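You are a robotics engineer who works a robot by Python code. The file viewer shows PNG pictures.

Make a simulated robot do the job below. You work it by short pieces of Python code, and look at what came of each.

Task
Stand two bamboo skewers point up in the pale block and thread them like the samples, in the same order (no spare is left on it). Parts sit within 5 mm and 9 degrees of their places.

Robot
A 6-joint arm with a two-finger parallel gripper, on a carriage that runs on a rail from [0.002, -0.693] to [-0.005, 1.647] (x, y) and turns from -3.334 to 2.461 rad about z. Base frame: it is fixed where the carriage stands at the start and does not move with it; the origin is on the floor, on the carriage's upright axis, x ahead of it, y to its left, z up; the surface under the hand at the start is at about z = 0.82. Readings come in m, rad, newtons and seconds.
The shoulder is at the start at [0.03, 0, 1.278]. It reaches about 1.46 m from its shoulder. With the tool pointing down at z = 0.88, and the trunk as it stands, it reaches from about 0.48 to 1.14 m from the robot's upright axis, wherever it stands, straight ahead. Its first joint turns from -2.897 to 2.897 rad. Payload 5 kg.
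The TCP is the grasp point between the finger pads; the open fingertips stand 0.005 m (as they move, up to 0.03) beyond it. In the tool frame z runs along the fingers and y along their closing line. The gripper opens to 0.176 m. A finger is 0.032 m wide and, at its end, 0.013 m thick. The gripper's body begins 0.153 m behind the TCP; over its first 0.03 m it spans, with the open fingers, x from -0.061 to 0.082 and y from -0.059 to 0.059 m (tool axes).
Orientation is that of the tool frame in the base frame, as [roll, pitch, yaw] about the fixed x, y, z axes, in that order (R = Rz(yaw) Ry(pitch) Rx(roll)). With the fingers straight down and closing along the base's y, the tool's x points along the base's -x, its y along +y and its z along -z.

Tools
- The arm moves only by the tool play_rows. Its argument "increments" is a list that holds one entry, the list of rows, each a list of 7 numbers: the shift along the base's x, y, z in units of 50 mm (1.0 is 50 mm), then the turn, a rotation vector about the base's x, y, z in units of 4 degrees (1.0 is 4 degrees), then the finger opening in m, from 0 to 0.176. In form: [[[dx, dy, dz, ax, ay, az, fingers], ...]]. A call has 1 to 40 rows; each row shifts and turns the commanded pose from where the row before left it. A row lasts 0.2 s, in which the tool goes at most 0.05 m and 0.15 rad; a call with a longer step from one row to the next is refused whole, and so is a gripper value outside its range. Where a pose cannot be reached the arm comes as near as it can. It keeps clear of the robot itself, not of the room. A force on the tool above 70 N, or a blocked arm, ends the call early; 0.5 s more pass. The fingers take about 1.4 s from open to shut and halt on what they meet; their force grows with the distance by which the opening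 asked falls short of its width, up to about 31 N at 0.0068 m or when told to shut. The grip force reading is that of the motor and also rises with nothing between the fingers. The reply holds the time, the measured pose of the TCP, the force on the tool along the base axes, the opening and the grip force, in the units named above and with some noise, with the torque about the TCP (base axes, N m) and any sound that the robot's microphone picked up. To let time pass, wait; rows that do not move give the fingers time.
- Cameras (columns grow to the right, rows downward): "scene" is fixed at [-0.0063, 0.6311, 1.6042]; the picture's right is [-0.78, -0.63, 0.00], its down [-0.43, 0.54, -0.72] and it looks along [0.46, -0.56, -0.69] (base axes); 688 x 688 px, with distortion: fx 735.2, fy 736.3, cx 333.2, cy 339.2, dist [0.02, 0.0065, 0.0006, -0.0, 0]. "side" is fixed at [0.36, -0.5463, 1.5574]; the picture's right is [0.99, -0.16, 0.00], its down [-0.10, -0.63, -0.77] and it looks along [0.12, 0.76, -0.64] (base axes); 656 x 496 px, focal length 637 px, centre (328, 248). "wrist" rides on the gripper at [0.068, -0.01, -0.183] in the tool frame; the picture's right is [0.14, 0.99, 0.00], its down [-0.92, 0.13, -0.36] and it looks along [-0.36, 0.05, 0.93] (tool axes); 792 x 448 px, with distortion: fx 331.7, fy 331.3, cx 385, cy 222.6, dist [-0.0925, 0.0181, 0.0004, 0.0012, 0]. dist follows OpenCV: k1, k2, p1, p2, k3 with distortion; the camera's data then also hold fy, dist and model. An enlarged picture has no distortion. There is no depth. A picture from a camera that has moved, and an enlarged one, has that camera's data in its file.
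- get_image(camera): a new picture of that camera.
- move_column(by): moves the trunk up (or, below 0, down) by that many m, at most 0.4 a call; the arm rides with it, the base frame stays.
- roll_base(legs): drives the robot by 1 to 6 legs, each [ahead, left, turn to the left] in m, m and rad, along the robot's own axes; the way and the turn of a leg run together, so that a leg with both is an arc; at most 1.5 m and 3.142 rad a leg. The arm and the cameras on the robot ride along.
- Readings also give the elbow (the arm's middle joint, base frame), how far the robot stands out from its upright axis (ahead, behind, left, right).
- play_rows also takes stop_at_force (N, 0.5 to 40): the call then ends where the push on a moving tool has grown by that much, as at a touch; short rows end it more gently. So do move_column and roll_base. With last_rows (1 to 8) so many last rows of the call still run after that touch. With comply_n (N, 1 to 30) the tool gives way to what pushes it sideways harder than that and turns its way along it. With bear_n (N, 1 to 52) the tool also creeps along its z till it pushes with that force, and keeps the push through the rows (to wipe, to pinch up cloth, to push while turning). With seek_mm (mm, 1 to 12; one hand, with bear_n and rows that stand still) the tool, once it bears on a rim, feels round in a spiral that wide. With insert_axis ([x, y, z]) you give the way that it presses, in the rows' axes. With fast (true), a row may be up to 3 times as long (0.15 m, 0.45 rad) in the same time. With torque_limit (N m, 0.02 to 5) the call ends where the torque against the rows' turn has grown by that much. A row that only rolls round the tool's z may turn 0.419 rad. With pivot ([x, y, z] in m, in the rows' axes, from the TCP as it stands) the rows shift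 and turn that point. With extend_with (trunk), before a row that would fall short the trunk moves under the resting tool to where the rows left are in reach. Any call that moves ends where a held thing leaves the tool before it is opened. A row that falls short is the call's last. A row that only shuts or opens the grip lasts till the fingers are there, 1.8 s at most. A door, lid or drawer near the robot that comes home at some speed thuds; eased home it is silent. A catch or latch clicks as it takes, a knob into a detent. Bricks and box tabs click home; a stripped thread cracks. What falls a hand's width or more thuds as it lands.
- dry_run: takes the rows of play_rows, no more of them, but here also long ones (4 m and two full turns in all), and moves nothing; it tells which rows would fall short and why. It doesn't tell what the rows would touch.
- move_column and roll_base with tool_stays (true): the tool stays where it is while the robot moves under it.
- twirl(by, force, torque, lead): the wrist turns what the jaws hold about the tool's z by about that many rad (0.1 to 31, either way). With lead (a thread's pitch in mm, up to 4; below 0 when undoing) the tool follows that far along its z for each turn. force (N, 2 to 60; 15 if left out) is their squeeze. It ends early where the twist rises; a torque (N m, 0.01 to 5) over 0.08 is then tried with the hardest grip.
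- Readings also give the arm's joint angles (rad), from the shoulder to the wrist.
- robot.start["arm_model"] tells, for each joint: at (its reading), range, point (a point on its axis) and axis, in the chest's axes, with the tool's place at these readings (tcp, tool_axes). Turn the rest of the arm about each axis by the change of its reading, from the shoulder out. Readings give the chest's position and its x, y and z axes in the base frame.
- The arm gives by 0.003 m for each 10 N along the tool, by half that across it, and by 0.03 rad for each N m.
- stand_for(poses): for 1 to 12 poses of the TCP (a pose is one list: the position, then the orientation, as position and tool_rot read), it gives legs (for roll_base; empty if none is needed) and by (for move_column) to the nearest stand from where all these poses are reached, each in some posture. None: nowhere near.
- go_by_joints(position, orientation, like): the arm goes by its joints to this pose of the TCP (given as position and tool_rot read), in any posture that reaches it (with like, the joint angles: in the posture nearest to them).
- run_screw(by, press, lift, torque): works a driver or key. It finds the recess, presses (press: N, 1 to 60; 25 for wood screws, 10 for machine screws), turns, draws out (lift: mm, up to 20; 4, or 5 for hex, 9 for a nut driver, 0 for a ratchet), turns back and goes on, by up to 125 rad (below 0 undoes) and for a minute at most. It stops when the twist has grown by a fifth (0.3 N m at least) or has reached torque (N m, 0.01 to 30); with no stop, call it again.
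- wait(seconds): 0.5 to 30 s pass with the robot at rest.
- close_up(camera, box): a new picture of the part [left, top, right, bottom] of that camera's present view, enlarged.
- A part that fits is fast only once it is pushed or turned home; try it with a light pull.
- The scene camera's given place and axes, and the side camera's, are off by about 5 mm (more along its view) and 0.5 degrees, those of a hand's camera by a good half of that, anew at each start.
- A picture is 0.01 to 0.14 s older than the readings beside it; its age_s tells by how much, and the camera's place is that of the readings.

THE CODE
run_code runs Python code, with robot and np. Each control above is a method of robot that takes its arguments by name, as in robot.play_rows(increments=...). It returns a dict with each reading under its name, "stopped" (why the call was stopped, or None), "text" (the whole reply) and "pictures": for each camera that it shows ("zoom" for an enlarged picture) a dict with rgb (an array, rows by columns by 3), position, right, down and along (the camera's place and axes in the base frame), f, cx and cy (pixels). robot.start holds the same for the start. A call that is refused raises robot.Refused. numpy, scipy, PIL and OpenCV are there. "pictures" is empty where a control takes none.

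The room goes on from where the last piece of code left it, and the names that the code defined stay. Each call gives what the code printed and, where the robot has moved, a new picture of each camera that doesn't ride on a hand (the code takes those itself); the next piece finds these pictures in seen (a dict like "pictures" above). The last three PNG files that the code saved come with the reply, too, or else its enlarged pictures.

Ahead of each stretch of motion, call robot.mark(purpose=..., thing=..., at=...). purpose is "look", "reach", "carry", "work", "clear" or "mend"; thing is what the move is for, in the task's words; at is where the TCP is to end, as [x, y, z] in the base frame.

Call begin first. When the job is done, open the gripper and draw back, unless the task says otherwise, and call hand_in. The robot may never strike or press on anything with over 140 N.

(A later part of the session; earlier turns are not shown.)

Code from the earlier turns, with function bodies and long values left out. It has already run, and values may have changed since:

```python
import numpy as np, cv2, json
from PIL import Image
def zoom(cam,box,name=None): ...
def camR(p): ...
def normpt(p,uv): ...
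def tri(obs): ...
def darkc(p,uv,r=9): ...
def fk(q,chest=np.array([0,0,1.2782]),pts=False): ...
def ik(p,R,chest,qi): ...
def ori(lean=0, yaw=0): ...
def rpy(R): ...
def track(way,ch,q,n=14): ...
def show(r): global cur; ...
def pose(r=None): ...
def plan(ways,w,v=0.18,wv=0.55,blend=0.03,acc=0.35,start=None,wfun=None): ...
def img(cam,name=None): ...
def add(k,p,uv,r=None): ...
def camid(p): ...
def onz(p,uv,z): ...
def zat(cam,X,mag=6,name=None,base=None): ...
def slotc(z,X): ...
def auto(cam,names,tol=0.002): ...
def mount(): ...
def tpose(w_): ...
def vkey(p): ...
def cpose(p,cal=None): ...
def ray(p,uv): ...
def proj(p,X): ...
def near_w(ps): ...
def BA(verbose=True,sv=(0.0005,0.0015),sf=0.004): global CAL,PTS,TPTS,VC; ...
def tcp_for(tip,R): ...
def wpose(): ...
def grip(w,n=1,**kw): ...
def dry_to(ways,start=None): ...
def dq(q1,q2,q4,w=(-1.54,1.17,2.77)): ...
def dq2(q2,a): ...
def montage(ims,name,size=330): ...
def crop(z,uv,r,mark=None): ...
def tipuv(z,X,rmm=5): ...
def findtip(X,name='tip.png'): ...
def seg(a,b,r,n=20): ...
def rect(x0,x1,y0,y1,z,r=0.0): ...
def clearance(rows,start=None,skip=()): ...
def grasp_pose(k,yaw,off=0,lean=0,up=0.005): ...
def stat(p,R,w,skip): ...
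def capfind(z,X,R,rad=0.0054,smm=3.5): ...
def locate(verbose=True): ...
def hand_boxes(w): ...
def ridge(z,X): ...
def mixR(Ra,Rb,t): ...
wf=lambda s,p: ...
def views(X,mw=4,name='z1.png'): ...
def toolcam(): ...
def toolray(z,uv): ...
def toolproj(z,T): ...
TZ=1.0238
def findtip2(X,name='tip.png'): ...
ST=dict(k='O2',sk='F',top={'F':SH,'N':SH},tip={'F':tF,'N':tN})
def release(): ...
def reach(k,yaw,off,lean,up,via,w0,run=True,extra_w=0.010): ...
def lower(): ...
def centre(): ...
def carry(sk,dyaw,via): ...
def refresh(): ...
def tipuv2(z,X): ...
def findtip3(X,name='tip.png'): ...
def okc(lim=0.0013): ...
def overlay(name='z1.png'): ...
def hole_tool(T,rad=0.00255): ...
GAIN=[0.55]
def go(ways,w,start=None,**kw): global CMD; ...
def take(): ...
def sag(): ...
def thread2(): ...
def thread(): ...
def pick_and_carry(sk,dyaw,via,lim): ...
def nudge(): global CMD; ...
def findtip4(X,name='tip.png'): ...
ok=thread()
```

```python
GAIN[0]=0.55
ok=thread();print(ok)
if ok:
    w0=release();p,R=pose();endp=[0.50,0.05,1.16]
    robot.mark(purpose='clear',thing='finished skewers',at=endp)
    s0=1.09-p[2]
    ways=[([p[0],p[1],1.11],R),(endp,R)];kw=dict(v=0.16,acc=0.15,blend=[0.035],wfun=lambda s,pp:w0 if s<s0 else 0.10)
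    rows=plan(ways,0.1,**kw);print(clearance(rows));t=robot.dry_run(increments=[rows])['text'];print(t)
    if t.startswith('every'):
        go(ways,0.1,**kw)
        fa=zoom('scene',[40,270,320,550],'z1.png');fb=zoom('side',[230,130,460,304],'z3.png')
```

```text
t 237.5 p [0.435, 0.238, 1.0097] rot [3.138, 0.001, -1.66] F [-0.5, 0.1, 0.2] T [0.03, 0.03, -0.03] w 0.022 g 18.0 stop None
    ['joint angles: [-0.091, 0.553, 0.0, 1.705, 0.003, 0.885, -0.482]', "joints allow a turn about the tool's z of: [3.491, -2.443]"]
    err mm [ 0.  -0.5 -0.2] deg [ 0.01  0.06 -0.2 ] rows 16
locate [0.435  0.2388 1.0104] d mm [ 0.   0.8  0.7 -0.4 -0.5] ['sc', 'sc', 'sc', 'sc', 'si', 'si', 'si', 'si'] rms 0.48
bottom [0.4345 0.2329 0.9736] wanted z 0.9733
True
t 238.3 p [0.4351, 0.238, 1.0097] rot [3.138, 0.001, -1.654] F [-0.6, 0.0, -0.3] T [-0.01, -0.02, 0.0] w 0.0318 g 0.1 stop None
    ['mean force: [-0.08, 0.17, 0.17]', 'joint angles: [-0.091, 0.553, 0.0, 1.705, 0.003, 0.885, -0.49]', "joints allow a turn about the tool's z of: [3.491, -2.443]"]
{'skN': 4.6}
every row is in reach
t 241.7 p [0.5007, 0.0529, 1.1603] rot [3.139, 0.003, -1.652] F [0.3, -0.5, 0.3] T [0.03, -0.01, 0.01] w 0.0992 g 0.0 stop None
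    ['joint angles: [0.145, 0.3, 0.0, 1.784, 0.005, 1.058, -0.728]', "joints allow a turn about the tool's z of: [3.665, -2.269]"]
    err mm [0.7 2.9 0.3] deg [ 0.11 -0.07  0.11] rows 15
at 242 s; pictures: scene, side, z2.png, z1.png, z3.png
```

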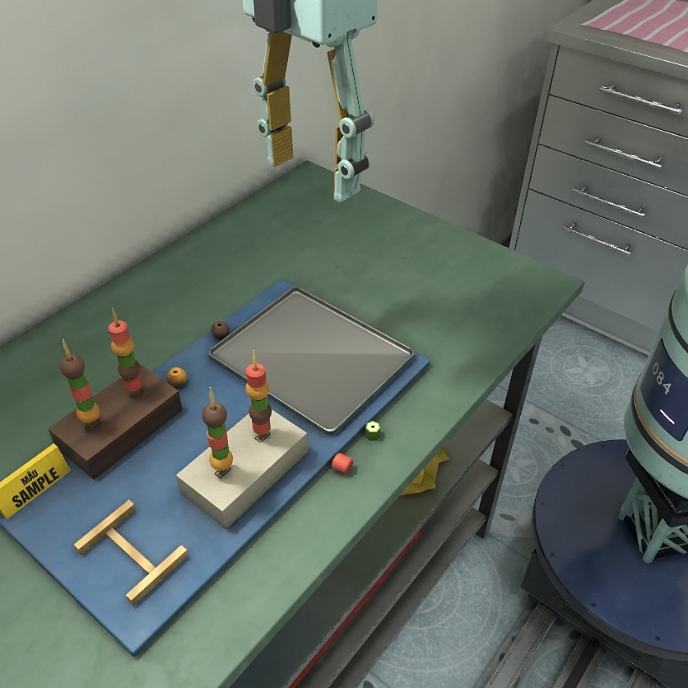

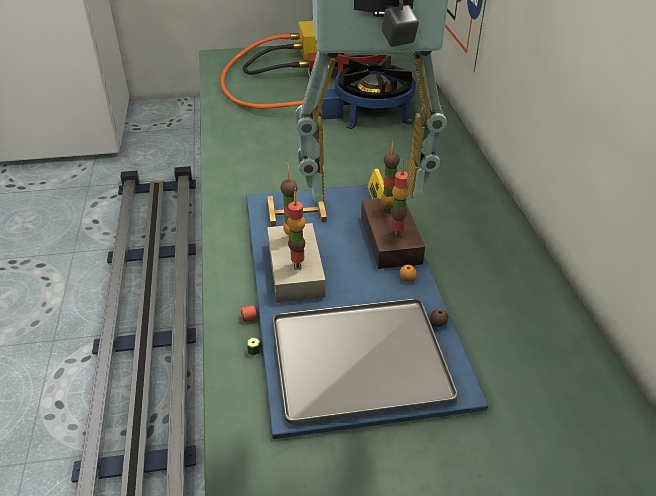

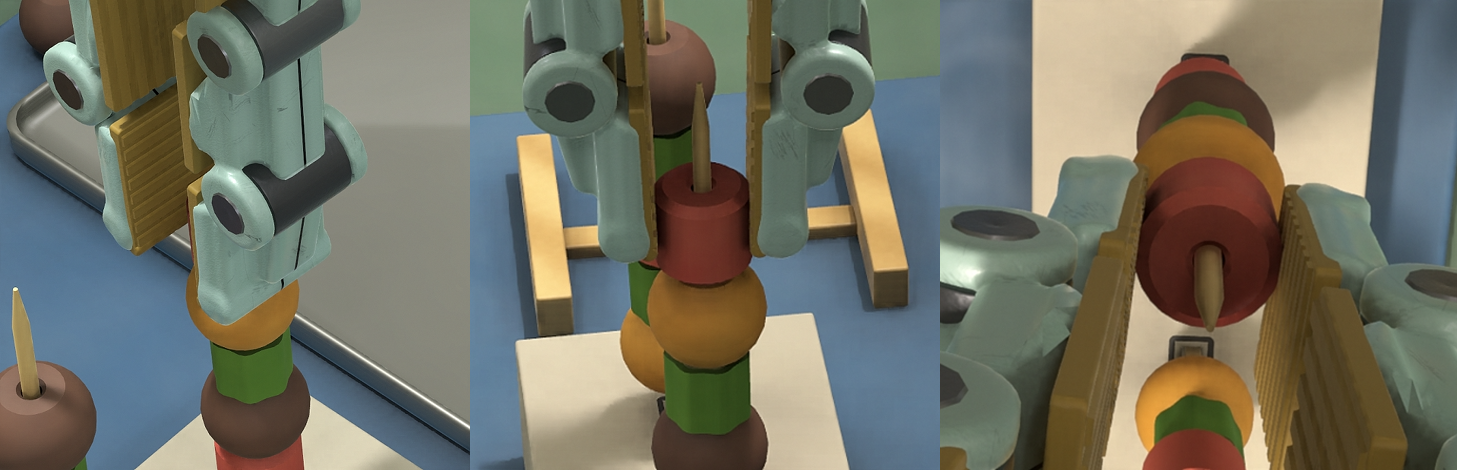

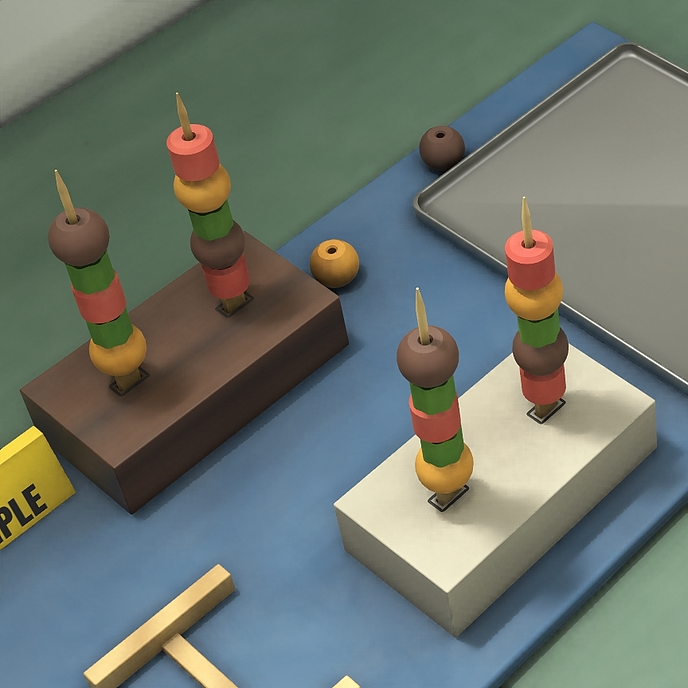

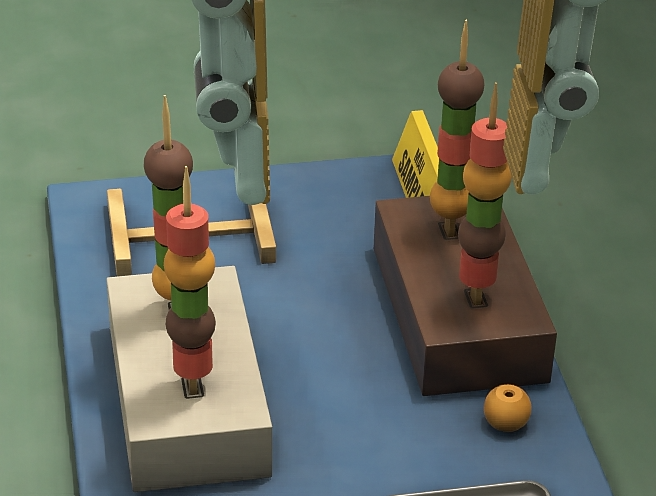

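```python
for sk in 'NF':
    t=findtip4(np.r_[PTS['slot'+sk][:2],TZ]);d=t[:2]-PTS['slot'+sk][:2];print(sk,'tip offset mm',d*1000,'tilt deg',np.degrees(np.linalg.norm(d)/0.165))
auto('scene',['B3','O1','G4'],tol=0)
ims=[]
for X,top in (([0.6141,0.2885],0.9953),([0.435,0.2326],0.9953),([0.614,0.3585],0.991),([0.4317,0.3028],0.991)):
    P=np.r_[X,top];z=zat('scene',P,8);im=z['rgb'].copy()
    for a in np.linspace(0,2*np.pi,25): cv2.circle(im,tuple(np.round(proj(z,P+(0.009 if top>0.993 else 0.0075)*np.array([np.cos(a),np.sin(a),0]))).astype(int)),1,(0,255,255),-1)
    ims.append(crop({'rgb':im},proj(z,P),130))
montage(ims,'z1.png',330)
Image.fromarray((img('scene')['rgb']*0.5+robot.start['pictures']['scene']['rgb']*0.5).astype(np.uint8)).save('z2.png')
```

```text
tip [0.4349 0.2326 1.0237] [0.12 0.12] scene only [0.4348 0.2326 1.0238]
N tip offset mm [ 0.6746 -0.0595] tilt deg 0.235162407770438
tip [0.4312 0.3028 1.0238] [0.11 0.11] scene only [0.4311 0.3028 1.0238]
F tip offset mm [-2.7585 -0.001 ] tilt deg 0.9578849805426032
B3 [0.03 0.09] False; O1 [-0.02 -0.02] False; G4 [-0.05 -0.02] False;
at 242 s; pictures: tip.png, z1.png, z2.png
```

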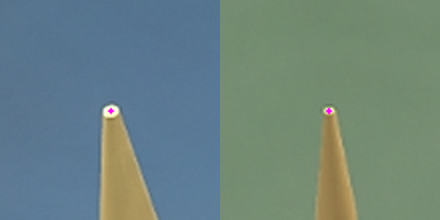

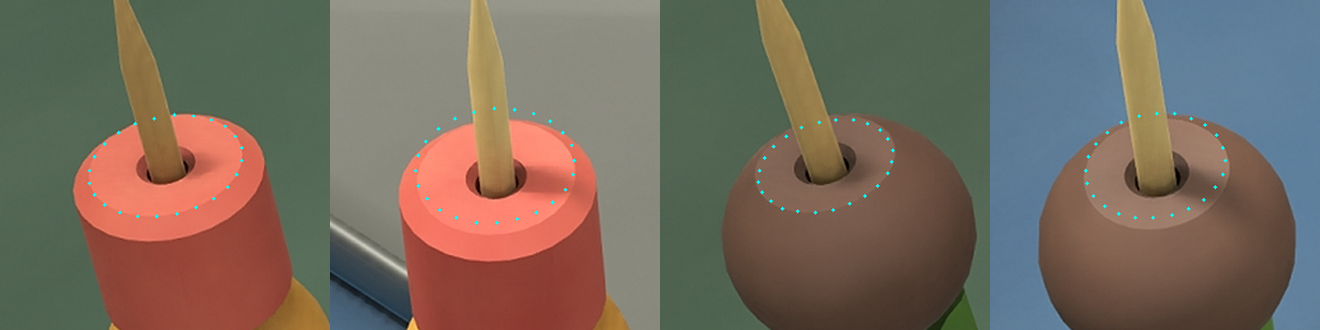

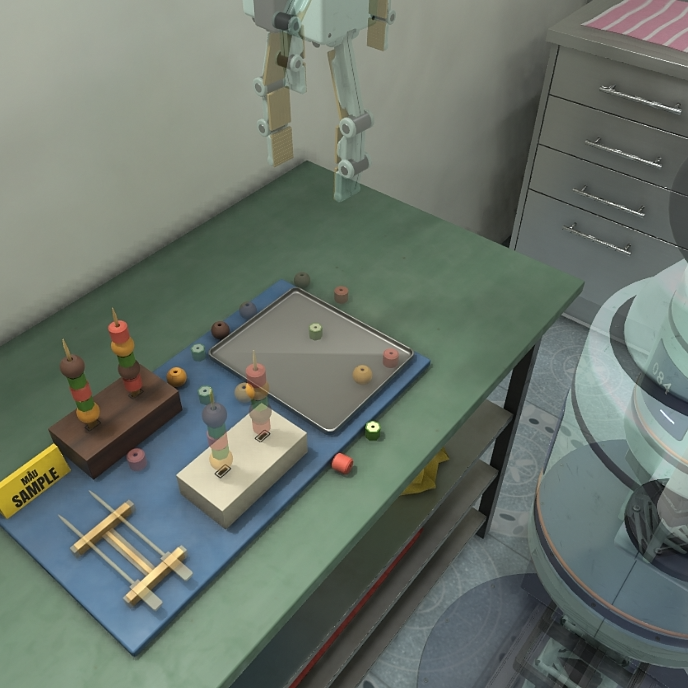

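Request:
hand_in()

```text
Handed in.
```

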